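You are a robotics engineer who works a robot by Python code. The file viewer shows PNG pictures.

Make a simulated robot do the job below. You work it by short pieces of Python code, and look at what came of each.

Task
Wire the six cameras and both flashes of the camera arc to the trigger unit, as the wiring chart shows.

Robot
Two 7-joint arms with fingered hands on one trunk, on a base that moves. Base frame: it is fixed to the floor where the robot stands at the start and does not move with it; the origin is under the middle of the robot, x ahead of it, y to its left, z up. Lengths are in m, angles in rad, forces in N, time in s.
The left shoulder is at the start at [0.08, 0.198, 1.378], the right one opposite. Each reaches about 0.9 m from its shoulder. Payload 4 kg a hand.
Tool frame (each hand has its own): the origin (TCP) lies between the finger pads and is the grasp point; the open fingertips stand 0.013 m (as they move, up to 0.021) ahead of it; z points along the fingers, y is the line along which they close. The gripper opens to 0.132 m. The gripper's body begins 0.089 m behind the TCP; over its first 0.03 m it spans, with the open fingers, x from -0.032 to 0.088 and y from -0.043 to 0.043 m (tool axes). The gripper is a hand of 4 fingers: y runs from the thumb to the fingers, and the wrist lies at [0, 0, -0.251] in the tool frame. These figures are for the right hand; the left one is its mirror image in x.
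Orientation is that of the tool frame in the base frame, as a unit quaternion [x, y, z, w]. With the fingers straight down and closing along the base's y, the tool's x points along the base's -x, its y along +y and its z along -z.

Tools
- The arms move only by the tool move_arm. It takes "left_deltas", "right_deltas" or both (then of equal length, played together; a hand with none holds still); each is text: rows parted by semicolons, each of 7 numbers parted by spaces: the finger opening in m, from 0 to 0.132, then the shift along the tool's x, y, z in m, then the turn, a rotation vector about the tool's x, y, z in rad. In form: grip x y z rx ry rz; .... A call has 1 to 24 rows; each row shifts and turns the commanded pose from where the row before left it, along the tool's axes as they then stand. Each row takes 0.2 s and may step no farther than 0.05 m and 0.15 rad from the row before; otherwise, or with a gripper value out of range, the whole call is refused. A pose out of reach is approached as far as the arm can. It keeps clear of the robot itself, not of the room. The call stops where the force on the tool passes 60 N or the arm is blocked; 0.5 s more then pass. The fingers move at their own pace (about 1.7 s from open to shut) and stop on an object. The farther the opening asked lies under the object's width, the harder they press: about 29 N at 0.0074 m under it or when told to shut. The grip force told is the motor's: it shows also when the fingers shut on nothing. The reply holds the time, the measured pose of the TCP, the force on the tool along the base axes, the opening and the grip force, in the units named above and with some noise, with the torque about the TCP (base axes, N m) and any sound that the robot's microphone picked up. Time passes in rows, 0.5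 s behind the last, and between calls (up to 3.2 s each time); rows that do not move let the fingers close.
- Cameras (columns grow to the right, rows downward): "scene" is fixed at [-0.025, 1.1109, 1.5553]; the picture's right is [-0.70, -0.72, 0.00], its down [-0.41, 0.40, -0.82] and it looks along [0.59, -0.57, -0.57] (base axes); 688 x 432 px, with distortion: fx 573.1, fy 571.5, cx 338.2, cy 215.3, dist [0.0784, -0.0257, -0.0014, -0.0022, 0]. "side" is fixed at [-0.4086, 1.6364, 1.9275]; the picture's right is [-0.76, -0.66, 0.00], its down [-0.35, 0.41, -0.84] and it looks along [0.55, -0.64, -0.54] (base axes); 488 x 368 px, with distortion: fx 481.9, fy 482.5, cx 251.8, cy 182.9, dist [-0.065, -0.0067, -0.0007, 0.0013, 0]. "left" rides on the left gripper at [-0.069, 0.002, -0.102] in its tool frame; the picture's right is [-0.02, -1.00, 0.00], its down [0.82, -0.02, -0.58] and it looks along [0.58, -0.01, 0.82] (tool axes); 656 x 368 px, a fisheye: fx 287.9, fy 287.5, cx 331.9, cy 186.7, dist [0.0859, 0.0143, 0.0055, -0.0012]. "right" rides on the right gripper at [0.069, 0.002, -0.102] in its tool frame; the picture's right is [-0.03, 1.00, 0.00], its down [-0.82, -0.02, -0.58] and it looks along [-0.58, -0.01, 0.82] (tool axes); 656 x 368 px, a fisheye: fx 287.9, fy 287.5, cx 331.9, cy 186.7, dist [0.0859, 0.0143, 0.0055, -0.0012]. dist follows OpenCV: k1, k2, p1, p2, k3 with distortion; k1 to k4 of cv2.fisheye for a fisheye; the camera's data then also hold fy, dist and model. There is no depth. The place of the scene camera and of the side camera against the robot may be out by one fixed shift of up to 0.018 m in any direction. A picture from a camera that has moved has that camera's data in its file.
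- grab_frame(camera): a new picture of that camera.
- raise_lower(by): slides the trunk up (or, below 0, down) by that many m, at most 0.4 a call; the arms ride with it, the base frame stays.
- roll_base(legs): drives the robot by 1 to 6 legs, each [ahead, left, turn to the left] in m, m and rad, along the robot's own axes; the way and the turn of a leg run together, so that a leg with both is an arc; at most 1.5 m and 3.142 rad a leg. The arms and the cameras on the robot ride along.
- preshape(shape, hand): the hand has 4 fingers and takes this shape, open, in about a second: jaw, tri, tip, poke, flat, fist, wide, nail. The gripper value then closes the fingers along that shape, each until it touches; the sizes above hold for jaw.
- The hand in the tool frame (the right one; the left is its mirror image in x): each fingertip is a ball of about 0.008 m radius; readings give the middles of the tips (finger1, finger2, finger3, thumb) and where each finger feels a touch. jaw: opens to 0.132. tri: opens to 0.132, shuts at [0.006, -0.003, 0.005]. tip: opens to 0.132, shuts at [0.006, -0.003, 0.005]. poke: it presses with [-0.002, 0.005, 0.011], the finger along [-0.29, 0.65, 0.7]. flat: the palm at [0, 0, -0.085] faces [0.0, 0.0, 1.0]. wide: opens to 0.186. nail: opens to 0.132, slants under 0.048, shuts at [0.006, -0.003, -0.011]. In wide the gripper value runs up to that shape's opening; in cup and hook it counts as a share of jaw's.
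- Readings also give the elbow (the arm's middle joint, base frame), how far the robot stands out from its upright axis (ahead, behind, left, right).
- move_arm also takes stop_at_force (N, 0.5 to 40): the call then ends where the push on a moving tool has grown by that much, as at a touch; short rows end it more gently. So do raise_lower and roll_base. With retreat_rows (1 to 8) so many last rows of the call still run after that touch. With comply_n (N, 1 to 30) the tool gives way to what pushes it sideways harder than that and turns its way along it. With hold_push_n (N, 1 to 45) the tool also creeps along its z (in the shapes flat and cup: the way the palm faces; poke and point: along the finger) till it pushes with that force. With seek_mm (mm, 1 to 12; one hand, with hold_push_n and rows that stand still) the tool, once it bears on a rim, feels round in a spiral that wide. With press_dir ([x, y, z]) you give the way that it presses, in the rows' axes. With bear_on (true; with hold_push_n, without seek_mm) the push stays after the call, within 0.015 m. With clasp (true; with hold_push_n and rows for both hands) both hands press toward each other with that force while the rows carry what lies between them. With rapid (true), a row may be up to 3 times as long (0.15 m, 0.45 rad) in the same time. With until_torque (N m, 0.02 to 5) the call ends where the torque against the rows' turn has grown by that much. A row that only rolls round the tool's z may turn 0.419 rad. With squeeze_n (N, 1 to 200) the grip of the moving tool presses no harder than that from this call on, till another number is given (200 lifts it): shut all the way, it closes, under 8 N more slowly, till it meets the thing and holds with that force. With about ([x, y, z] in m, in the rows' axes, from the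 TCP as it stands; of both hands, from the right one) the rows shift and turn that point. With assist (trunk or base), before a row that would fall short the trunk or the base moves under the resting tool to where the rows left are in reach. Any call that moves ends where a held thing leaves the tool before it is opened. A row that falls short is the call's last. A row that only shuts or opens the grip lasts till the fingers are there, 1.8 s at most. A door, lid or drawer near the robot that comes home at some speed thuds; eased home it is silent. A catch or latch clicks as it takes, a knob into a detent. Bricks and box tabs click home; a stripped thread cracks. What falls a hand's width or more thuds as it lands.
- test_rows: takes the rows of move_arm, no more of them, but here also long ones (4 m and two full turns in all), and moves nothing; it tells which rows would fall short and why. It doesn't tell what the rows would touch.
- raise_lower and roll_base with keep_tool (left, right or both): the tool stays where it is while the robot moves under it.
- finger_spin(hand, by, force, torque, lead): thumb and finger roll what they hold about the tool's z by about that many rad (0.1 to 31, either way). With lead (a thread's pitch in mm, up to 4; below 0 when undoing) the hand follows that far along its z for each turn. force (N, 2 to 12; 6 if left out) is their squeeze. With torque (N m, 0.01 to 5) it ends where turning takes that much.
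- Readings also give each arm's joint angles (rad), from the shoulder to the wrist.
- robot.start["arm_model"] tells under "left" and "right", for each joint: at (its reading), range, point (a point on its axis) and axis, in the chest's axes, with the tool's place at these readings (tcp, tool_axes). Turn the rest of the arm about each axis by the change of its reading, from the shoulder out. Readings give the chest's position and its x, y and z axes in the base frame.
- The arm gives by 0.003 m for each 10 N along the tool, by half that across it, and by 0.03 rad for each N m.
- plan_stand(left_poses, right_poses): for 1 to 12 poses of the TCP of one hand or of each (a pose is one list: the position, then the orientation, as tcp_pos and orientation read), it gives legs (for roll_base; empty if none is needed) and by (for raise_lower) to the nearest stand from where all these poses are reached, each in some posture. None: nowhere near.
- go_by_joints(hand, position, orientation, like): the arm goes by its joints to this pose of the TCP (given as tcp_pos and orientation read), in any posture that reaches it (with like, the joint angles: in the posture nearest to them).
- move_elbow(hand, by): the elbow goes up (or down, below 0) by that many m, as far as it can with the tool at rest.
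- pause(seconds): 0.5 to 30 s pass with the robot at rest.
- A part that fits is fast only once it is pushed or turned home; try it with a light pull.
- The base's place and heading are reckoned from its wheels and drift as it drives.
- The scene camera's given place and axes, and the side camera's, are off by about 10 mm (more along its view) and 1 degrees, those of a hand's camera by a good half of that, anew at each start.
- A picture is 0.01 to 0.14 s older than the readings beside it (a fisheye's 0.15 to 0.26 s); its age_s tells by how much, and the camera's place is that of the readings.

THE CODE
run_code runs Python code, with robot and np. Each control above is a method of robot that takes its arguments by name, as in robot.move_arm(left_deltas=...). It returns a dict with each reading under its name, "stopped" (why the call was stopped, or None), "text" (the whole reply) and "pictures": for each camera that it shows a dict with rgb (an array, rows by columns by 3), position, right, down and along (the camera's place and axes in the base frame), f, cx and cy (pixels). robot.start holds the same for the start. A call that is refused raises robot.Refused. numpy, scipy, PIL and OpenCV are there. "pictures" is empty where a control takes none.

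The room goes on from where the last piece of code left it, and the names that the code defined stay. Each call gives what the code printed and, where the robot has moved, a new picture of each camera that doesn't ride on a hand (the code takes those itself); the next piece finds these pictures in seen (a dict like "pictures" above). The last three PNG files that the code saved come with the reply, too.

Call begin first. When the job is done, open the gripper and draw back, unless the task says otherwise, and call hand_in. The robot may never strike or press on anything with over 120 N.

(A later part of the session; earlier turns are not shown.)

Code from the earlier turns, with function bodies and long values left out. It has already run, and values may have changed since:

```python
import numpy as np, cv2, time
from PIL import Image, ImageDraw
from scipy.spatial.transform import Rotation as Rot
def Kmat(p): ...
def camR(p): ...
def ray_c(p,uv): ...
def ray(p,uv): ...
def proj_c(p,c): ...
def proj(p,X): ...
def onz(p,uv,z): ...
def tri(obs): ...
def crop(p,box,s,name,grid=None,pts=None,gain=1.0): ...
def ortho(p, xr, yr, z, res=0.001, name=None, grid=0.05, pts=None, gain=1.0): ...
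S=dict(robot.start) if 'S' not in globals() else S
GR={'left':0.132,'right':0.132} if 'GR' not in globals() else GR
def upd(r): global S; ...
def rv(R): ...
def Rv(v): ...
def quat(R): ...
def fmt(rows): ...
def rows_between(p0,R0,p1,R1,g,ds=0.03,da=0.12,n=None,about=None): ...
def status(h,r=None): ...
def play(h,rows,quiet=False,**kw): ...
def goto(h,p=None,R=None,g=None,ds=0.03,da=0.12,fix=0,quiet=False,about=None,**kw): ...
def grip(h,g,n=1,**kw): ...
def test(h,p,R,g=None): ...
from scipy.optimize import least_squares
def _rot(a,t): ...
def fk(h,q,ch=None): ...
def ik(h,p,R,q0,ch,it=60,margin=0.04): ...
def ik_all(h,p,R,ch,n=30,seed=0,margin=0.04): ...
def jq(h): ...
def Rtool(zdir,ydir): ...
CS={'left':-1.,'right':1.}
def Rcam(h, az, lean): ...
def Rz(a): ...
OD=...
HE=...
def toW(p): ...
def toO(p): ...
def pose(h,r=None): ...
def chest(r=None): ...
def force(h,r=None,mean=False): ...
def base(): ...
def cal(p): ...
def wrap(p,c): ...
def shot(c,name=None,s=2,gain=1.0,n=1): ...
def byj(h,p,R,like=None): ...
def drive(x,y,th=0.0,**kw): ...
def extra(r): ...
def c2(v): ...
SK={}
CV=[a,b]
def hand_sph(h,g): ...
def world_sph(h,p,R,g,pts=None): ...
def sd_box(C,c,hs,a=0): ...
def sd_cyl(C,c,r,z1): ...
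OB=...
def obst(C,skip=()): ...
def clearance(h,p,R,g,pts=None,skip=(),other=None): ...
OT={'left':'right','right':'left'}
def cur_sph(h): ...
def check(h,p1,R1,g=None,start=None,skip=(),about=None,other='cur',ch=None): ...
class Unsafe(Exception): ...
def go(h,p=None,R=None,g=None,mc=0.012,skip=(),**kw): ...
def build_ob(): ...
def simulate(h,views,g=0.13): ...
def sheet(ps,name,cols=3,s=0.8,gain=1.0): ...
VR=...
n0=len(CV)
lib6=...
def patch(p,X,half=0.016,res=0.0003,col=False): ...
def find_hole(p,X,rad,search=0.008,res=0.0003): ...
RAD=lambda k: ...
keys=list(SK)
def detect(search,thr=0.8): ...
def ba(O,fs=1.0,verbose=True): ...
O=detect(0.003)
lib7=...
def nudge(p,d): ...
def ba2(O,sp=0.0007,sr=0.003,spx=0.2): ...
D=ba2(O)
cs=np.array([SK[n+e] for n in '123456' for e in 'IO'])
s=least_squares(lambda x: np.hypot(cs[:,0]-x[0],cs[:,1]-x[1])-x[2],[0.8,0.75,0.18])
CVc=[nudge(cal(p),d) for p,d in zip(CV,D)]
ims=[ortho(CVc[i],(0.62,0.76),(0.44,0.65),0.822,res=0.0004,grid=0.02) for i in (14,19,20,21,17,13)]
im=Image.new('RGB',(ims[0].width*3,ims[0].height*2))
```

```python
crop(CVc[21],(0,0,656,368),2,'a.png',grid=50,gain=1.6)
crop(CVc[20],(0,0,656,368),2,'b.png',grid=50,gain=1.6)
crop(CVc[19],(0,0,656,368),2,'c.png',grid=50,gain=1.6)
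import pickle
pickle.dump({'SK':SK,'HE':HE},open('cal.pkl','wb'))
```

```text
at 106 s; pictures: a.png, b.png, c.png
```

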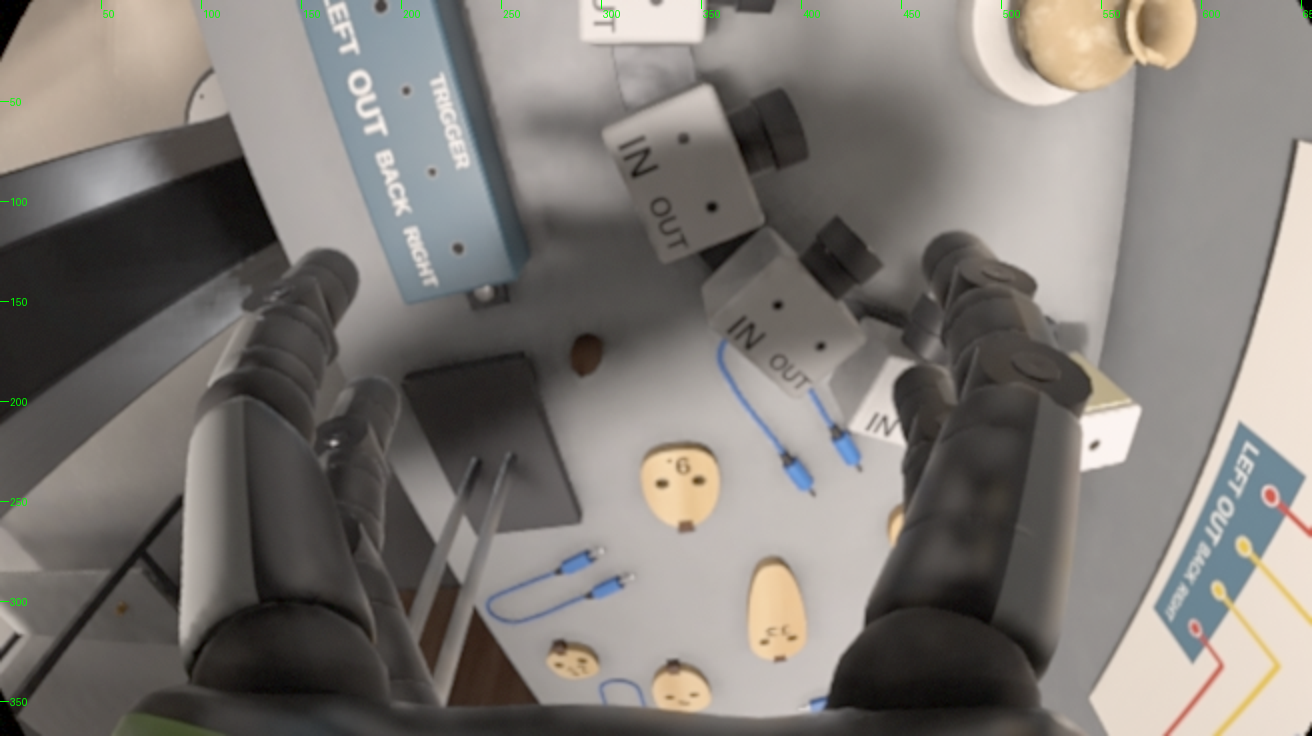

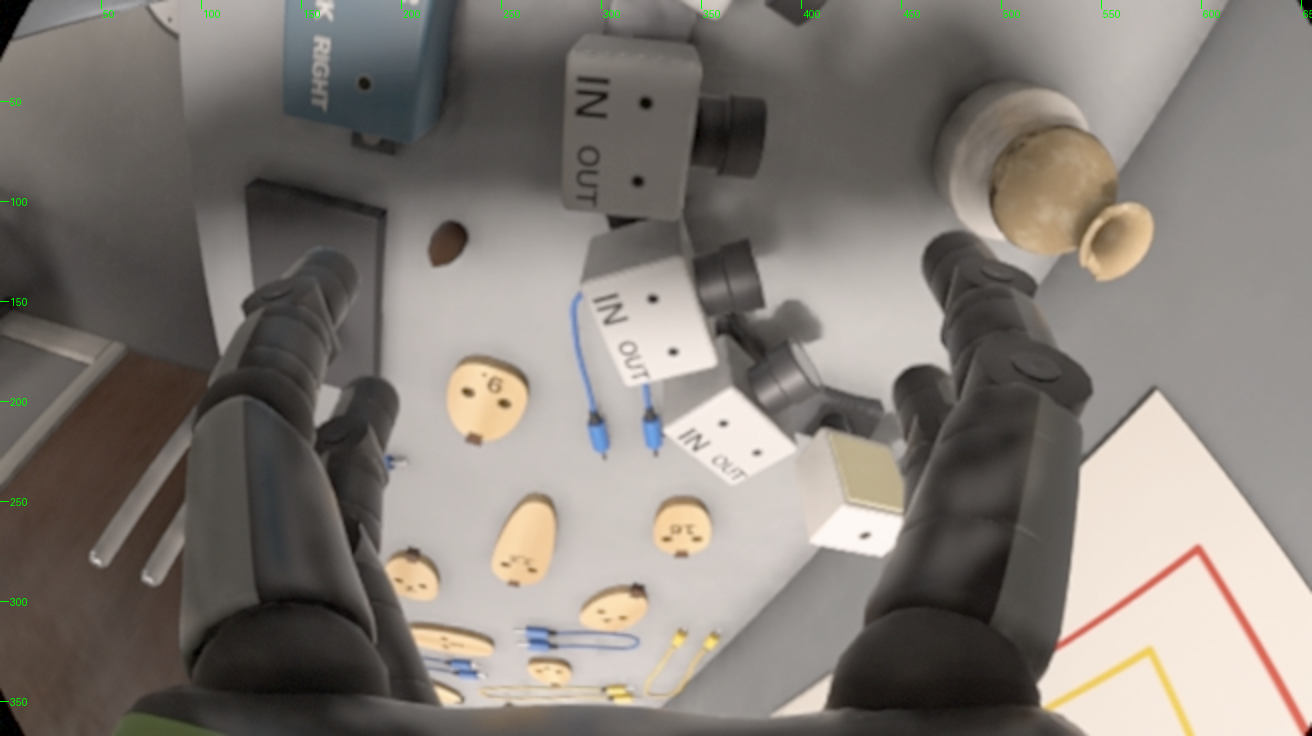

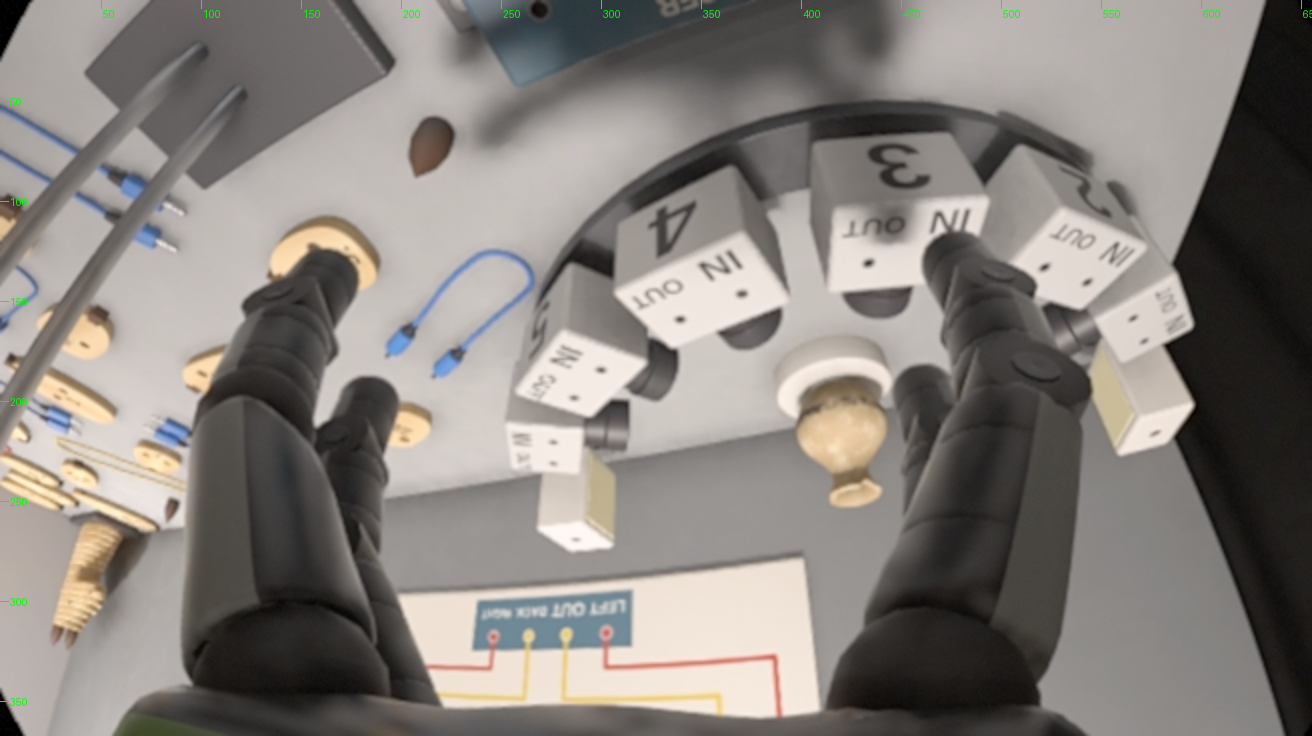

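```python
h2=lambda u,v:(u/2-.25,v/2-.25)
A_,B_,C_=CVc[21],CVc[20],CVc[19]
r1,e=tri([(A_,h2(511,457)),(C_,h2(237,94))]); print('rod1 base',r1,e)
r2,e=tri([(A_,h2(476,463)),(C_,h2(199,51))]); print('rod2 base',r2,e)
for r_,uv in((r1,h2(151,578)),(r2,h2(99,558))):
    zs=np.arange(0.9,1.2,0.001); d=[np.linalg.norm(proj(B_,[r_[0],r_[1],z])-uv) for z in zs]; print('top',zs[np.argmin(d)],min(d))
print('vase top',tri([(A_,h2(1162,28)),(B_,h2(1117,240)),(C_,h2(855,492))]))
print('plug',tri([(A_,h2(798,473)),(B_,h2(598,437)),(C_,h2(400,343))]))
print('plug',tri([(A_,h2(847,449)),(B_,h2(652,432)),(C_,h2(447,364))]))
print('cone tip',tri([(A_,h2(585,376)),(B_,h2(432,264)),(C_,h2(417,177))]))
print('panel foot',onz(A_,[h2(1130,150),h2(1110,300)],0.82),onz(C_,[h2(450,488),h2(700,445)],0.82))
print('front edge',onz(A_,[h2(215,60),h2(285,230),h2(500,630)],0.82))
print('stand',onz(A_,[h2(405,380),h2(525,357),h2(582,520)],0.83))
print('trig',onz(A_,[h2(407,302),h2(517,280),h2(425,0)],0.8548))
print('cam4',onz(A_,[h2(603,130),h2(708,86),h2(764,220),h2(664,262)],0.8967),SK['4I'],SK['4O'])
print('flash',onz(B_,[h2(806,543),h2(882,556),h2(836,507)],0.9189))
```

```text
rod1 base [0.4824 0.5604 0.8349] [0.3, 0.44]
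rod2 base [0.4588 0.5612 0.836 ] [0.13, 0.21]
top 1.012 1.1959884923593316
top 1.0110000000000001 0.9151197729329419
vase top (array([0.8077, 0.7566, 0.9115]), [2.64, 1.17, 0.84])
plug (array([0.6579, 0.5046, 0.828 ]), [0.69, 0.6, 0.15])
plug (array([0.6914, 0.5171, 0.8258]), [0.24, 0.25, 0.05])
cone tip (array([0.5478, 0.6187, 0.8528]), [1.33, 1.5, 0.11])
panel foot [[0.8762 0.6847 0.82  ]
 [0.8758 0.5892 0.82  ]] [[0.8754 0.3705 0.82  ]
 [0.8757 0.6373 0.82  ]]
front edge [[0.3907 0.8296 0.82  ]
 [0.3931 0.7289 0.82  ]
 [0.3943 0.3656 0.82  ]]
stand [[0.4344 0.6248 0.83  ]
 [0.5126 0.6246 0.83  ]
 [0.5097 0.4955 0.83  ]]
trig [[0.4711 0.6797 0.8548]
 [0.5311 0.6779 0.8548]
 [0.5281 0.81   0.8548]]
cam4 [[0.5934 0.7409 0.8967]
 [0.6332 0.7488 0.8967]
 [0.6459 0.6959 0.8967]
 [0.6049 0.6864 0.8967]] [0.621  0.7322 0.8967] [0.6268 0.7048 0.8967]
flash [[0.7693 0.5518 0.9189]
 [0.8212 0.5507 0.9189]
 [0.7684 0.5854 0.9189]]
at 106 s; pictures: none, as the robot has not moved
```

```python
lib8 = r'''
ZT=0.8205
def build_ob():
    OB['table']=('box',np.array([0.635,0.25,ZT-0.02]),np.array([0.243,0.76,0.02]),0)
    OB['panel']=('box',np.array([0.887,0.25,1.0]),np.array([0.012,0.76,0.32]),0)
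    OB['wall']=('box',np.array([0.5,-0.72,1.0]),np.array([1,0.1,1]),0)
    OB['rod1']=('cyl',(0.4824,0.5604),0.006,1.015); OB['rod2']=('cyl',(0.4588,0.5612),0.006,1.015)
    OB['stand']=('box',np.array([0.471,0.560,ZT]),np.array([0.04,0.066,0.014]),0)
    OB['horse']=('cyl',(0.84,-0.41),0.08,1.07)
    OB['cone1']=('cyl',(0.548,0.619),0.01,ZT+0.035); OB['cone2']=('cyl',(0.805,-0.07),0.01,ZT+0.035)
    OB['vase']=('cyl',(0.806,0.757),0.03,0.916)
    for n in '123456':
        i,o=SK[n+'I'],SK[n+'O']; m=(i+o)/2; t=(o-i)[:2]; t/=np.linalg.norm(t); out=np.array([t[1],-t[0]])
        c=m[:2]+out*0.0055
        OB['cam'+n]=('box',np.array([*c,m[2]-0.04]),np.array([0.0278,0.0208,0.04]),np.arctan2(t[1],t[0]))
    for n in ('FL','FR'): OB[n]=('box',SK[n]-[0,0,0.05],np.array([0.028,0.018,0.05]),0)
    m=(SK['TL']+SK['TR'])/2
    OB['trig']=('box',m+[-0.007,0,-0.02],np.array([0.031,0.079,0.02]),0)
def rel(x,y,z):
    b=base(); return np.array([b[0]+x,b[1]+y,z])
def park(h,az=180,lean=25):
    s=1 if h=='left' else -1
    return go(h,rel(0.47,s*0.24,1.14),Rcam(h,az,lean),quiet=True)
'''
open('lib8.py','w').write(lib8); exec(lib8); build_ob()
park('right'); park('left')
drive(0.05,0.06)
go('left',[0.48,0.20,1.0],Rcam('left',-90,0),g=0.03)
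upd(robot.pause(seconds=0.5))
a=shot('left','a.png',n=3,gain=1.3)
ortho(a,(0.38,0.62),(0.05,0.45),ZT+0.0055,res=0.0004,name='o1.png',grid=0.02)
```

```text
right err [ 0.0014 -0.0016 -0.0063] ang 0.011 F [0.2, -0.3, 0.3] w 0.1308
base [0.0541 0.0576 0.0083] None
left err [-0.0006 -0.      0.    ] ang 0.003 F [0.1, -0.7, -1.2] w 0.0303
at 117 s; pictures: scene, side, a.png, o1.png
```

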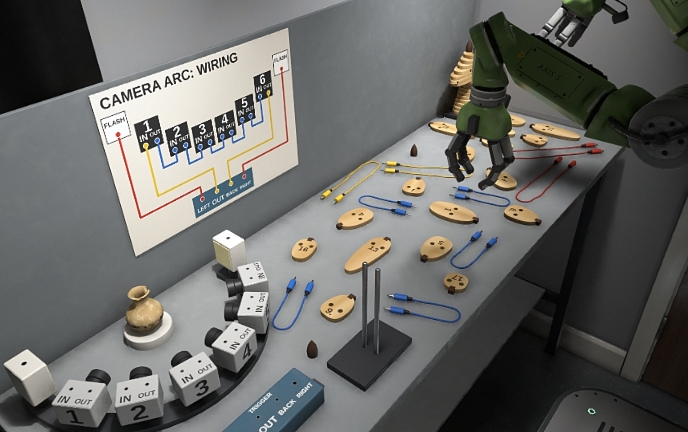

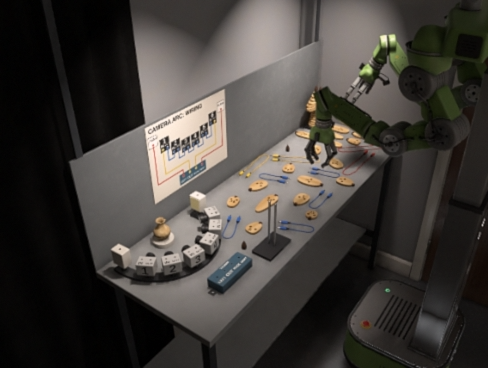

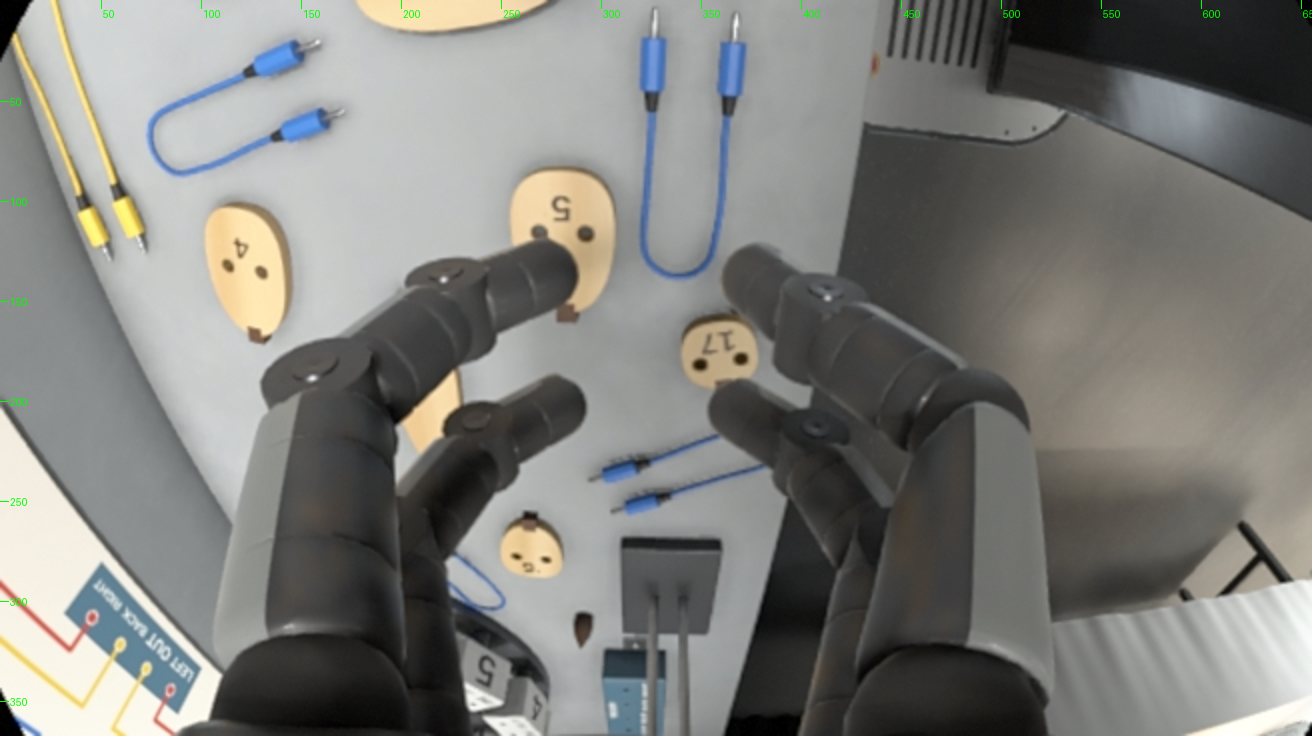

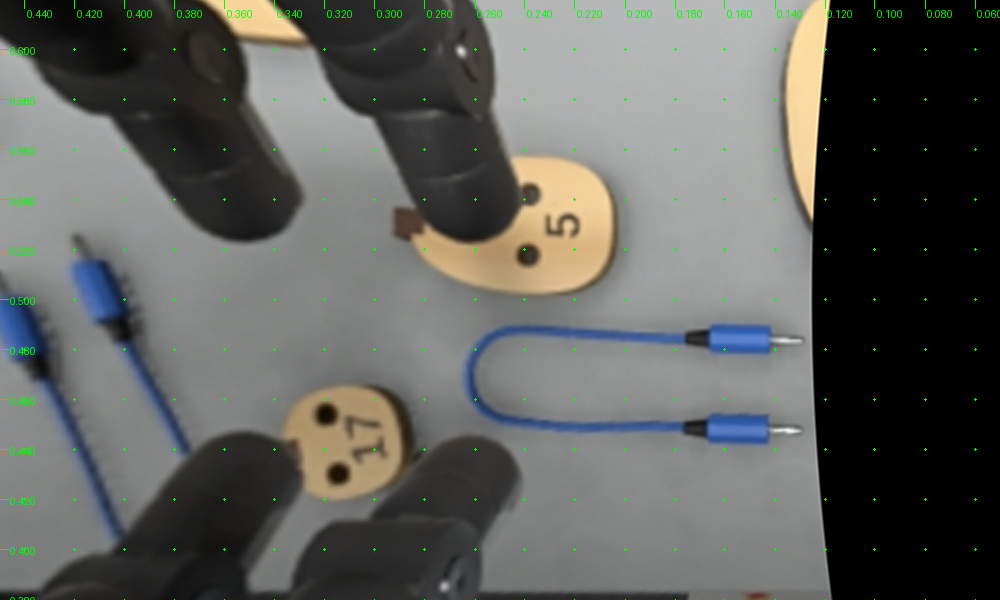

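```python
lib9 = r'''
from scipy import ndimage as ndi
def colness(rgb,col):
    f=rgb.astype(np.float32); R,G,B=f[...,0],f[...,1],f[...,2]; s=f.sum(-1)/3+25
    if col=='blue': return (B-R)/s
    if col=='red': return (R-1.6*G+0.6*B-0.35*np.abs(G-B))/s
    if col=='yellow': return (np.minimum(R,G)-B-1.0*np.maximum(R-G-0.1*R,0))/s
THR={'blue':0.35,'red':0.35,'yellow':0.42}
PR={'blue':0.0055,'yellow':0.0055,'red':0.0065}
def table_plug(p,guess,col,az_guess,z=None,name=None,half=0.03):
    z=ZT+PR[col] if z is None else z; res=0.00025
    X=np.array([guess[0],guess[1],z]); im,n=patch(p,X,half,res,col=True); im=np.clip(im,0,255)
    c=colness(im,col); m=(c>THR[col]).astype(np.uint8)
    m=ndi.binary_fill_holes(cv2.morphologyEx(m,cv2.MORPH_CLOSE,np.ones((5,5),np.uint8))).astype(np.uint8)
    m=cv2.morphologyEx(m,cv2.MORPH_OPEN,cv2.getStructuringElement(cv2.MORPH_ELLIPSE,(25,25)))
    lab,nl=ndi.label(m); best=None
    for l in range(1,nl+1):
        ij=np.argwhere(lab==l); d=np.linalg.norm(ij.mean(0)-n)
        if len(ij)*res*res>0.00008 and(best is None or d<best[0]): best=(d,ij)
    ij=best[1]; P=X[:2]-(ij-n)*res; cen=P.mean(0); w,v=np.linalg.eigh(np.cov((P-cen).T)); d=v[:,1]
    if d@[np.cos(np.radians(az_guess)),np.sin(np.radians(az_guess))]<0: d=-d
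    az=np.degrees(np.arctan2(d[1],d[0])); L=np.ptp((P-cen)@d); Wd=np.ptp((P-cen)@v[:,0])
    if name:
        o=im.astype(np.uint8).copy(); e=np.zeros_like(m); e[tuple(ij.T)]=1; e=e-cv2.erode(e,np.ones((3,3),np.uint8)); o[e>0]=(255,0,255)
        Image.fromarray(o).resize((o.shape[1]*2,o.shape[0]*2)).save(name)
    print('plug',cen.round(4),'az %.1f L %.4f W %.4f'%(az,L,Wd))
    return np.array([*cen,z]),az
def PA(h): return np.array([CS[h]*0.018,0,0.005])
def PB(h): return np.array([-CS[h]*0.018,0,0.005])
def azv(az): return np.array([np.cos(np.radians(az)),np.sin(np.radians(az)),0])
def tipsW(h):
    p,R=pose(h); return np.array(S[h+'_fingertips'])@R.T+p
def circ(p,X,r,n=24):
    d=X-p['position']; d/=np.linalg.norm(d); u=np.cross(d,[0.3,0.5,0.8]); u/=np.linalg.norm(u); v=np.cross(d,u)
    t=np.linspace(0,2*np.pi,n,endpoint=False); return proj(p,X+r*(np.outer(np.cos(t),u)+np.outer(np.sin(t),v)))
def dots(im,box,s,pts,col=(255,0,255)):
    d=ImageDraw.Draw(im)
    for u,v in pts:
        X=(u-int(box[0])+.5)*s; Y=(v-int(box[1])+.5)*s; d.ellipse([X-1,Y-1,X+1,Y+1],fill=col)
    return im
'''
open('lib9.py','w').write(lib9); exec(lib9)
c,az=table_plug(a,(0.448,0.155),'blue',-90)
h='left'; R=Rcam(h,az,10); pin=c-azv(az)*0.005
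go(h,pin+[0,0,0.03]-R@PA(h),R,g=0.022,fix=1)
upd(robot.pause(seconds=0.5))
a=shot(h,n=3); c,az=table_plug(a,c,'blue',az,name='b.png')
box=(200,20,460,260); im=crop(a,box,5,None,grid=20,gain=1.5)
for t in tipsW(h): dots(im,box,5,circ(a,t,0.008))
im.save('a.png'); print(S['left_fingertips'])
```

```text
plug [0.4485 0.1553] az -91.7 L 0.0258 W 0.0118
left err [ 0.0002 -0.0003  0.0008] ang 0.007 F [-0.5, -0.3, -0.4] w 0.0221
plug [0.4476 0.1547] az -91.2 L 0.0268 W 0.0114
[[-0.0192, 0.0197, 0.005], [0.0175, 0.0188, 0.0056], [0.0179, -0.0178, 0.0053], [-0.0176, -0.0183, 0.0044]]
at 120 s; pictures: scene, side, b.png, a.png
```

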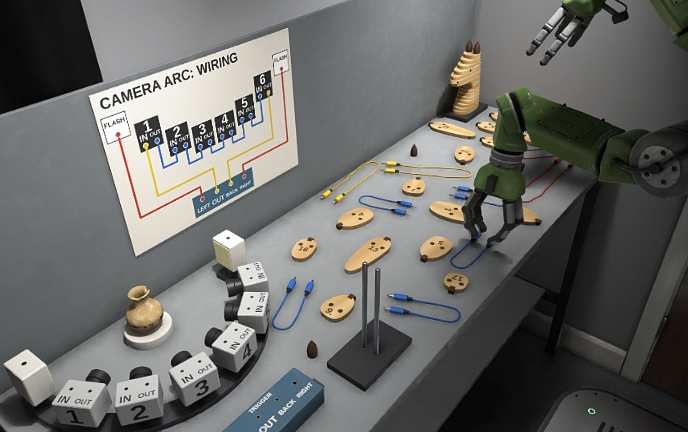

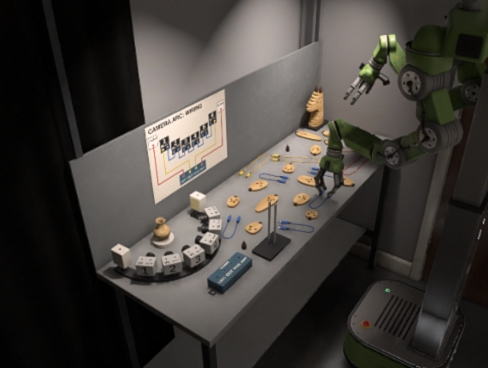

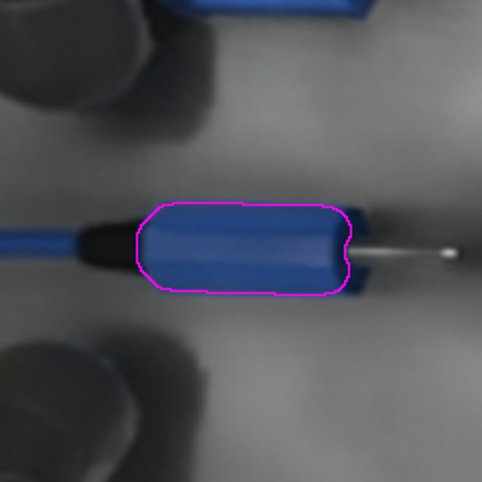

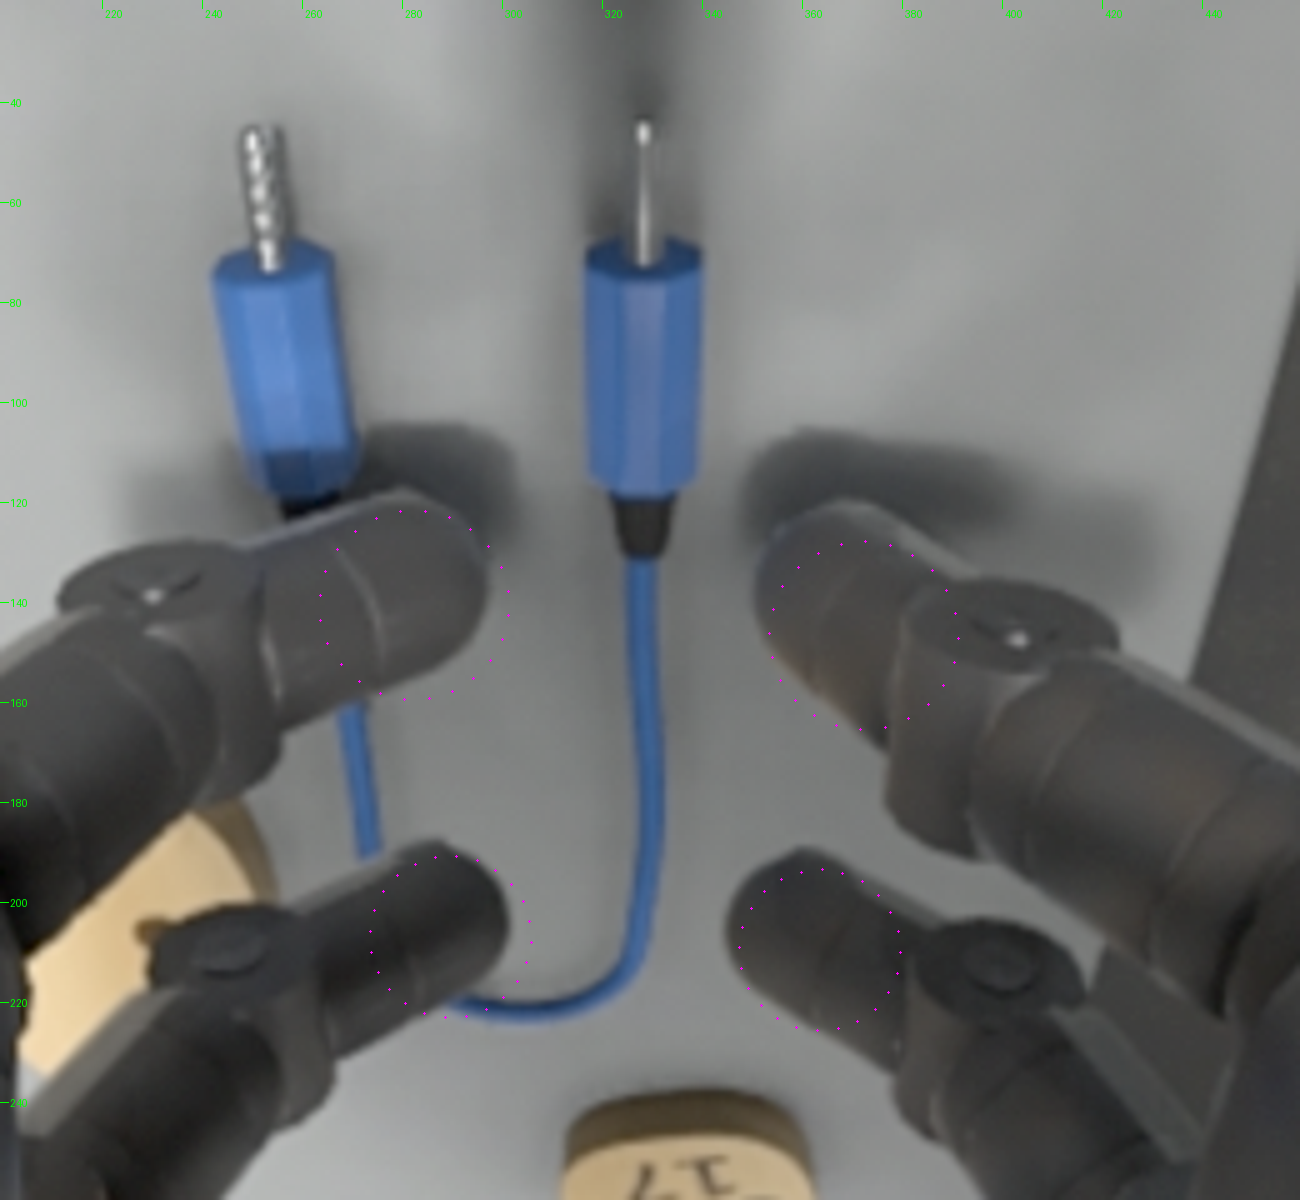

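```python
def cam_in_tool(p):
    pt,Rt=toW(p['tcp'][0]),Rz(OD['th'])@p['tcp'][1]
    return Rt.T@(p['position']-pt),Rt.T@camR(p)
CT={}
for hh in ('left','right'):
    l=[cam_in_tool(cal(p)) for p in CV if p['cam']==hh]
    CT[hh]=(np.mean([x[0] for x in l],0),Rot.from_matrix([x[1] for x in l]).mean().as_matrix()); print(hh,CT[hh][0],np.std([x[0] for x in l],0)); print(CT[hh][1].T)
def toolcam(hh,p):
    q=dict(p); q['position']=CT[hh][0]; q['right'],q['down'],q['along']=CT[hh][1].T; return q
tc=toolcam('left',a)
PAe={}
d=ray(tc,(324,138.5)); PAe['left']=tc['position']+d*np.linalg.norm(PA('left')-tc['position']); print(PAe)
d=ray(tc,(323,204.5)); print('B',tc['position']+d*np.linalg.norm(PB('left')-tc['position']))
R=Rcam(h,az,10); pin=c-azv(az)*0.0045
go(h,pin+[0,0,0.012]-R@PAe[h],R,g=0.022,fix=1,mc=0.0)
r=goto(h,pin+[0,0,-0.004]-R@PAe[h],R,ds=0.001,stop_at_force=2.0)
p,R=pose(h); print('A at',p+R@PAe[h],tipsW(h)); print(r['text'])
a=shot(h,n=3); crop(a,box,4,'a.png',grid=20,gain=1.5)
```

```text
left [-0.0723 -0.003  -0.1052] [0.001  0.0009 0.0009]
[[-0.0238 -0.9997  0.0024]
 [ 0.8136 -0.0208 -0.581 ]
 [ 0.5809 -0.0118  0.8139]]
right [ 0.0693  0.0079 -0.1069] [0.001  0.0012 0.0007]
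[[-0.0217  0.9997 -0.0058]
 [-0.8177 -0.0211 -0.5753]
 [-0.5753 -0.0078  0.8179]]
{'left': array([-0.0185, -0.0006,  0.0052])}
B [ 0.0176 -0.0004  0.0054]
left err [ 0.0005 -0.0003  0.0012] ang 0.004 F [-0.1, -0.4, 0.0] w 0.0221
   >> stopped in row 13 (left hand): the force on the tool changed by as much as was asked; the commanded pose now lies on the row's line, as far along as the tool got
STOPPED stopped in row 13 (left hand): the force on the tool changed by as much as was asked; the commanded pose now lies on the row's line, as far along as the tool got
left err [0.0009 0.0013 0.0067] ang 0.005 F [0.5, 0.0, 1.7] w 0.0222
A at [0.4486 0.1605 0.8288] [[0.4689 0.1593 0.829 ]
 [0.4687 0.1956 0.8347]
 [0.4321 0.1967 0.8349]
 [0.431  0.1616 0.8297]]
t: 124.4
left_tcp_pos: [0.4285, 0.2238, 0.8371]
left_orientation: [0.674, 0.734, 0.06, -0.062]
left_wrist_force: [0.5, 0.0, 1.7]
left_moment: [-0.02, -0.02, -0.02]
left_gripper_width: 0.0222
left_finger_force: 0.1
left_shape: jaw
left_fingertips: [[-0.0192, 0.0197, 0.005], [0.0175, 0.0188, 0.0056], [0.0179, -0.0178, 0.0053], [-0.0176, -0.0183, 0.0044]]
left_touch: [[-0.0233, 0.0192, 0.0132], -, -, [-0.0234, -0.0215, 0.0144]]
left_joint angles: [-0.38, -0.522, 1.094, 0.904, 0.428, -1.859, 0.953]
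left_elbow: [0.1397, 0.2575, 1.1505]
right_tcp_pos: [0.5355, -0.1294, 1.1356]
right_orientation: [-0.047, 0.976, 0.011, 0.214]
right_wrist_force: [0.0, -0.9, -0.4]
right_moment: [0.04, -0.01, -0.01]
right_gripper_width: 0.1308
right_finger_force: 0.2
right_shape: jaw
right_fingertips: [[0.0172, 0.0728, 0.0049], [-0.0185, 0.0728, 0.0054], [-0.018, -0.0734, 0.0053], [0.0186, -0.0734, 0.0058]]
right_joint angles: [0.176, -0.698, 1.417, 1.583, 2.314, 2.388, 0.548]
right_elbow: [0.1767, -0.1233, 1.186]
left joints allow a turn about the tool's z of: [4.014, -2.094]
trunk travel left (down, up): [-0.827, 0.013]
robot x, y, heading: [0.0478, 0.0629, 0.113]
stands out: [0.495, 0.275, 0.3, 0.33]
chest position: [0.0486, 0.0631, 1.4176]
chest axes: [[0.9935, 0.1135, -0.0011], [-0.1135, 0.9935, 0.0003], [0.0011, -0.0001, 1.0]]
stopped in row 13 (left hand): the force on the tool changed by as much as was asked; the commanded pose now lies on the row's line, as far along as the tool got
at 124 s; pictures: scene, side, a.png
```

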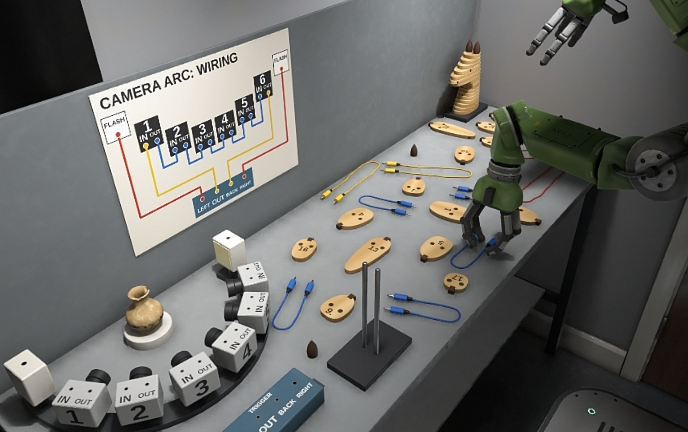

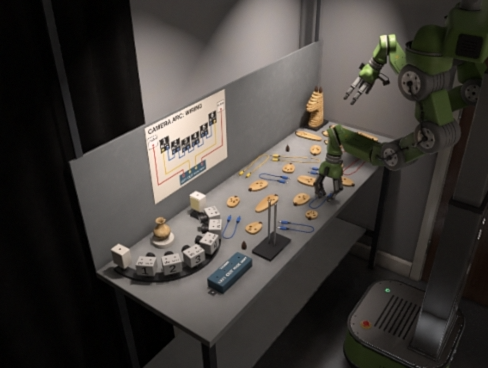

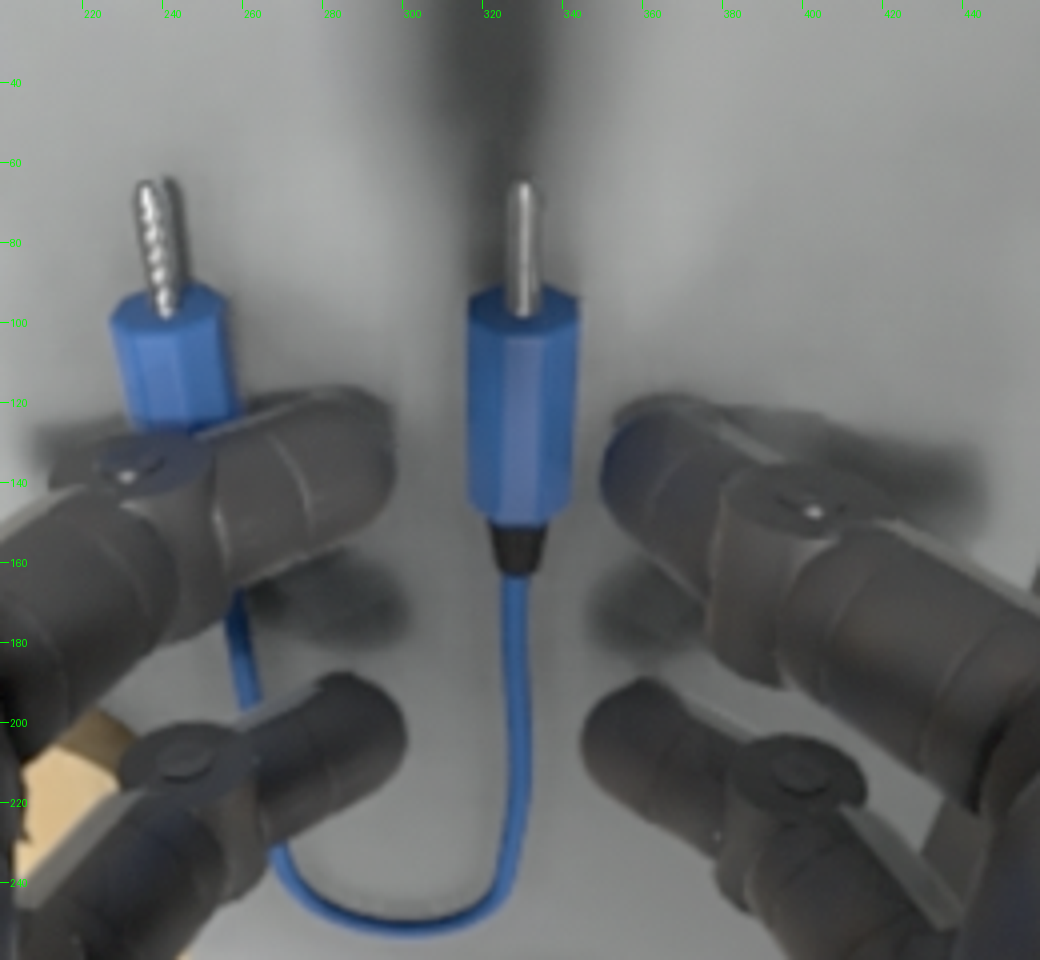

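```python
def shift(h,dW,g=None,n=1,**kw):
    p,R=pose(h); d=R.T@np.array(dW,float)/n; g=GR[h] if g is None else g
    return play(h,[[g,*d,0,0,0]]*n,**kw)
def hs(h):
    print(h,'w',S[h+'_gripper_width'],'ff',S[h+'_finger_force'],'F',force(h).round(1),'tips',S[h+'_fingertips'],'touch',S.get(h+'_touch'))
_upd=upd
def upd(r):
    if 'left_tcp_pos' in r:
        for k in ('left_touch','right_touch'): S.pop(k,None)
    return _upd(r)
p,R=pose(h)
shift(h,-R[:,1]*0.0023+azv(az)*0.001); hs(h)
grip(h,0.012); hs(h)
grip(h,0.006,n=3); hs(h)
a=shot(h,n=2); i1=crop(a,box,3,None,grid=20,gain=1.5)
shift(h,[0,0,0.03],n=4); hs(h)
a=shot(h,n=2); i2=crop(a,box,3,None,grid=20,gain=1.5)
def side(ims,name):
    im=Image.new('RGB',(sum(i.width for i in ims),max(i.height for i in ims))); x=0
    for i in ims: im.paste(i,(x,0)); x+=i.width
    im.save(name)
side([i1,i2],'a.png')
```

```text
left w 0.0225 ff 0.0 F [-0.7  0.1  0.1] tips [[-0.0192, 0.0197, 0.005], [0.0175, 0.0188, 0.0056], [0.0179, -0.0178, 0.0053], [-0.0176, -0.0183, 0.0044]] touch None
left w 0.0115 ff 5.0 F [0.7 0.3 0.7] tips [[-0.0185, 0.011, 0.0039], [0.0178, 0.0088, 0.0031], [0.0179, -0.0089, 0.0029], [-0.0186, -0.0115, 0.0041]] touch [[-0.0189, 0.0064, 0.0078], None, None, [-0.0197, -0.0055, 0.0063]]
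left w 0.0098 ff 4.7 F [ 0.4 -0.1  2.2] tips [[-0.0185, 0.011, 0.0039], [0.0177, 0.0072, 0.0032], [0.0178, -0.0068, 0.0029], [-0.0186, -0.0115, 0.0041]] touch [[-0.0193, 0.006, 0.0085], None, None, [-0.0195, -0.0046, 0.007]]
   >> stopped in row 4 (left hand): the held thing left the tool; the commanded pose is now the measured one
STOPPED stopped in row 4 (left hand): the held thing left the tool; the commanded pose is now the measured one
left w 0.0056 ff 0.0 F [ 0.6  0.  -0.3] tips [[-0.0184, 0.0116, 0.0053], [0.0177, 0.0109, 0.005], [0.0176, -0.0109, 0.0054], [-0.0175, -0.0115, 0.0051]] touch None
at 128 s; pictures: scene, side, a.png
```

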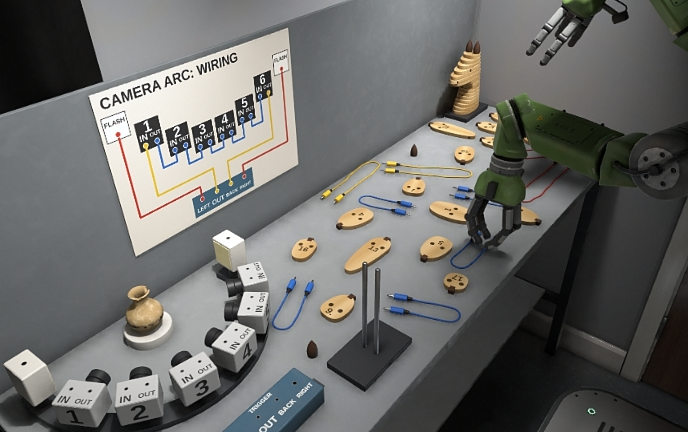

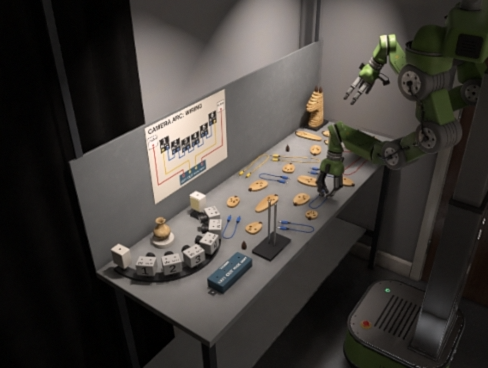

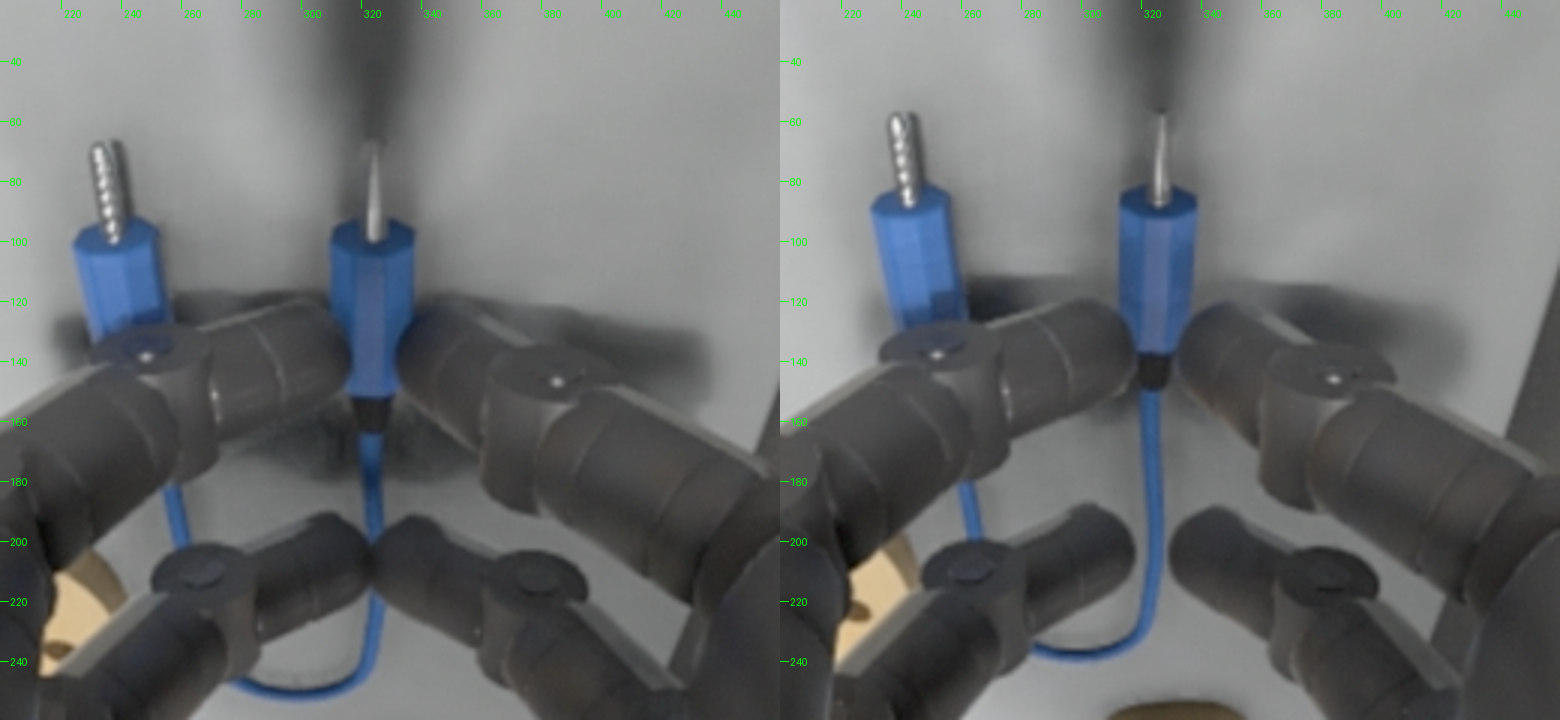

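```python
grip(h,0.022)
shift(h,[0,0,0.06],n=3)
go('left',[0.50,0.12,1.0],Rcam('left',-90,0))
def lookat(hh,target,dirv,dist,up,uvoff=(325,70)):
    # pose of hand hh so that its camera sees target along dirv at pixel uvoff; up = rough world direction of the camera side
    tc_=toolcam(hh,a); d=ray(tc_,uvoff); dirv=np.array(dirv,float); dirv/=np.linalg.norm(dirv)
    Rr=Rot.align_vectors([dirv,np.array(up,float)],[d,[CS[hh],0,0]],weights=[1000,1])[0].as_matrix()
    return np.array(target)-dirv*dist-Rr@CT[hh][0],Rr
pr,Rr=lookat('right',[0.50,0.10,1.0],[0,1,-0.1],0.19,[1,0,0])
print(pr,Rr,check('right',pr,Rr))
pr,Rr=lookat('right',[0.50,0.10,1.0],[0,1,-0.1],0.19,[0,0,-1])
print(pr,Rr,check('right',pr,Rr))
pr,Rr=lookat('right',[0.50,0.10,1.0],[0,1,-0.1],0.19,[-1,0,0])
print(pr,Rr,check('right',pr,Rr))
```

```text
left err [ 0.0003 -0.0006  0.0007] ang 0.006 F [-0.9, -0.3, -0.3] w 0.0214
[0.4547 0.0302 1.0125] [[ 0.9776 -0.0047  0.2104]
 [-0.2094 -0.1213  0.9703]
 [ 0.0209 -0.9926 -0.1196]] (np.float64(0.0010017137664200919), 'other', np.float64(0.17363710378686506), array([ 0.2862,  0.006 , -0.3963,  1.9551,  2.1116, -2.0007,  2.1972]))
[0.5055 0.0341 1.0521] [[-0.     -0.9997 -0.0224]
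 [-0.3065 -0.0214  0.9516]
 [-0.9519  0.0069 -0.3065]] (np.float64(0.025200797314579877), 'other', np.float64(0.12467324647176149), array([ 0.1118,  0.5082, -0.4538,  2.083 ,  2.8623,  2.8623, -0.9707]))
[0.5453 0.0291 1.0016] [[-0.9776  0.0047 -0.2104]
 [-0.2094  0.0776  0.9748]
 [ 0.0209  0.997  -0.0749]] (np.float64(0.005989973291960635), 'other', np.float64(0.36663480933834347), array([ 0.0469,  0.6597, -0.4538,  1.6031,  2.8623,  2.8623,  0.3576]))
at 131 s; pictures: scene, side
```

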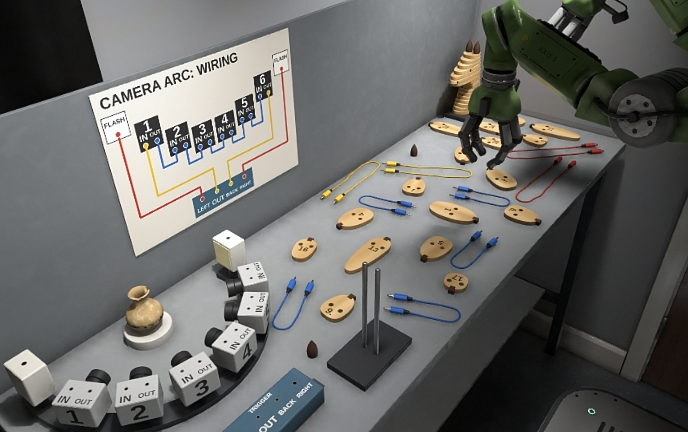

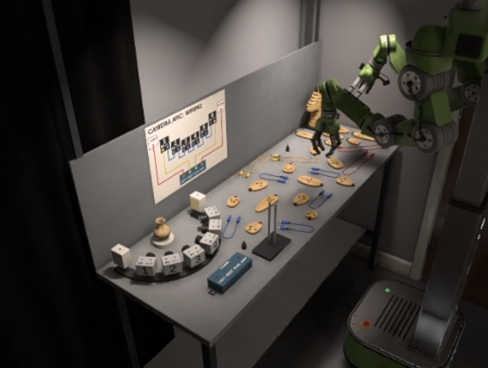

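```python
def check_j(h,q1,g=None,q0=None):
    q0=jq(h) if q0 is None else q0; g=GR[h] if g is None else g; best=(9,''); oth=cur_sph(OT[h]); ch=chest()
    for s in np.linspace(0,1,25):
        p,R,pts,_=fk(h,q0+(np.array(q1)-q0)*s,ch); c=clearance(h,p,R,g,pts,(),oth)
        if c[0]<best[0]: best=c
    return best
def goq(h,q,mc=0.03):
    c=check_j(h,q); print(c)
    if c[0]<mc: raise Unsafe(str(c))
    p,R,_,_=fk(h,q,chest()); return byj(h,p,R,like=q)
pp,RR=rel(0.47,-0.24,1.14),Rcam('right',180,25)
sols=[q for q in ik_all('right',pp,RR,chest()) if q[5]<0]; print(np.array(sols)[:5])
qc=min(sols,key=lambda q:np.abs(q[:4]-jq('right')[:4]).sum())
q=jq('right'); print(q,qc)
for q6 in (1.3,0.3):
    qa=q.copy(); qa[5]=q6; goq('right',qa)
qb=qc.copy(); qb[5]=-0.3; goq('right',qb)
qb=qc.copy(); qb[5]=-1.3; goq('right',qb)
goq('right',qc)
for up in ([1,0,0],[0,0,-1],[-1,0,0],[0,0,1]):
    pr,Rr=lookat('right',[0.50,0.10,1.0],[0,1,-0.1],0.19,up); print(pr,check('right',pr,Rr))
```

```text
[[ 0.1635 -0.6053  1.3302  1.6319  1.044  -2.4884 -0.7121]
 [ 0.1637 -0.3851  1.0356  1.8262  1.3053 -2.7938 -0.4455]
 [ 0.1636 -0.6415  1.3768  1.6007  1.0121 -2.4466 -0.7451]
 [ 0.1636 -0.4423  1.1139  1.7749  1.2202 -2.7001 -0.5319]
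 [ 0.1635 -0.8328  1.6164  1.4411  0.8718 -2.2465 -0.891 ]]
[ 0.176 -0.7    1.417  1.587  2.314  2.388  0.548] [ 0.1636 -0.6415  1.3768  1.6007  1.0121 -2.4466 -0.7451]
(np.float64(0.1284752005353001), 'other')
Traceback (most recent call last):
  File "code23", line 16, in <module>
    qa=q.copy(); qa[5]=q6; goq('right',qa)
                           ~~~^^^^^^^^^^^^
  File "code23", line 10, in goq
    p,R,_,_=fk(h,q,chest()); return byj(h,p,R,like=q)
                                    ~~~^^^^^^^^^^^^^^
Refused: it found no way there; nothing moved
at 131 s; pictures: scene, side
```

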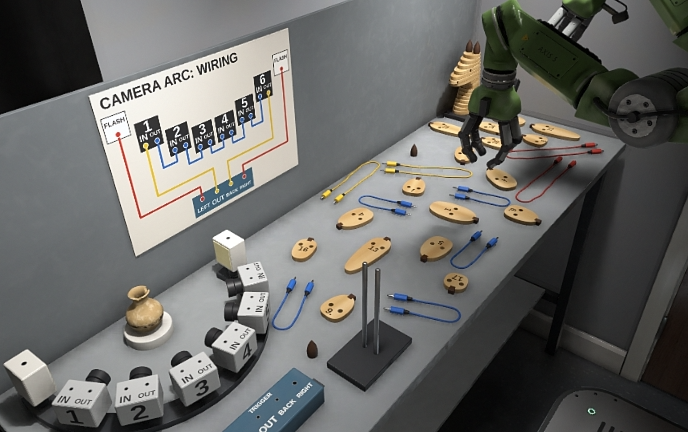

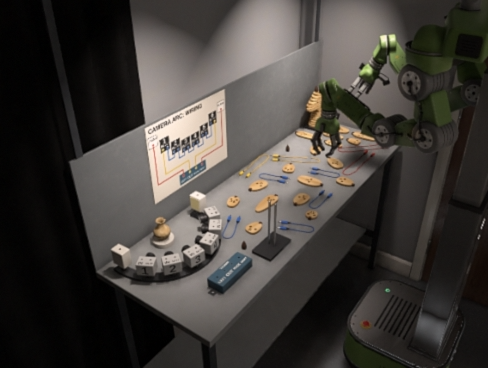

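```python
def rows_path(h,poses,g=None,ds=0.03,da=0.12):
    g=GR[h] if g is None else g; rows=[]; p0,R0=poses[0]
    for p1,R1 in poses[1:]:
        rows+=rows_between(p0,R0,p1,R1,g,ds,da); p0,R0=p1,R1
    return rows
q=jq('right'); ch=chest()
for q6 in (2.388,1.8,1.3,0.8,0.3,0,-0.3):
    qa=q.copy(); qa[5]=q6; p,R,_,_=fk('right',qa,ch); print(q6,p,R[:,2])
poses=[]
for q6 in np.linspace(q[5],0.3,20):
    qa=q.copy(); qa[5]=q6; poses.append(fk('right',qa,ch)[:2])
rows=rows_path('right',poses,ds=0.045,da=0.14); print(len(rows))
print(robot.test_rows(right_deltas=fmt(rows[:24]))['text'])
```

```text
2.388 [ 0.5197 -0.1849  1.1356] [ 0.4221  0.0011 -0.9065]
1.8 [ 0.5768 -0.2791  1.197 ] [ 0.6494 -0.3738 -0.6623]
1.3 [ 0.6122 -0.3204  1.2899] [ 0.7904 -0.5383 -0.2926]
0.8 [ 0.6262 -0.3149  1.3965] [ 0.8462 -0.5164  0.1317]
0.3 [ 0.6154 -0.2639  1.4907] [ 0.8031 -0.3136  0.5067]
0 [ 0.5978 -0.2163  1.5313] [ 0.7332 -0.1241  0.6686]
-0.3 [ 0.5738 -0.1609  1.5554] [0.6374 0.0963 0.7645]
19
every row is in reach
right fingertips at the last pose, as now bent (base frame): [[0.675, -0.226, 1.429], [0.684, -0.191, 1.429], [0.613, -0.171, 1.555], [0.604, -0.206, 1.556]]
at 131 s; pictures: scene, side
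```

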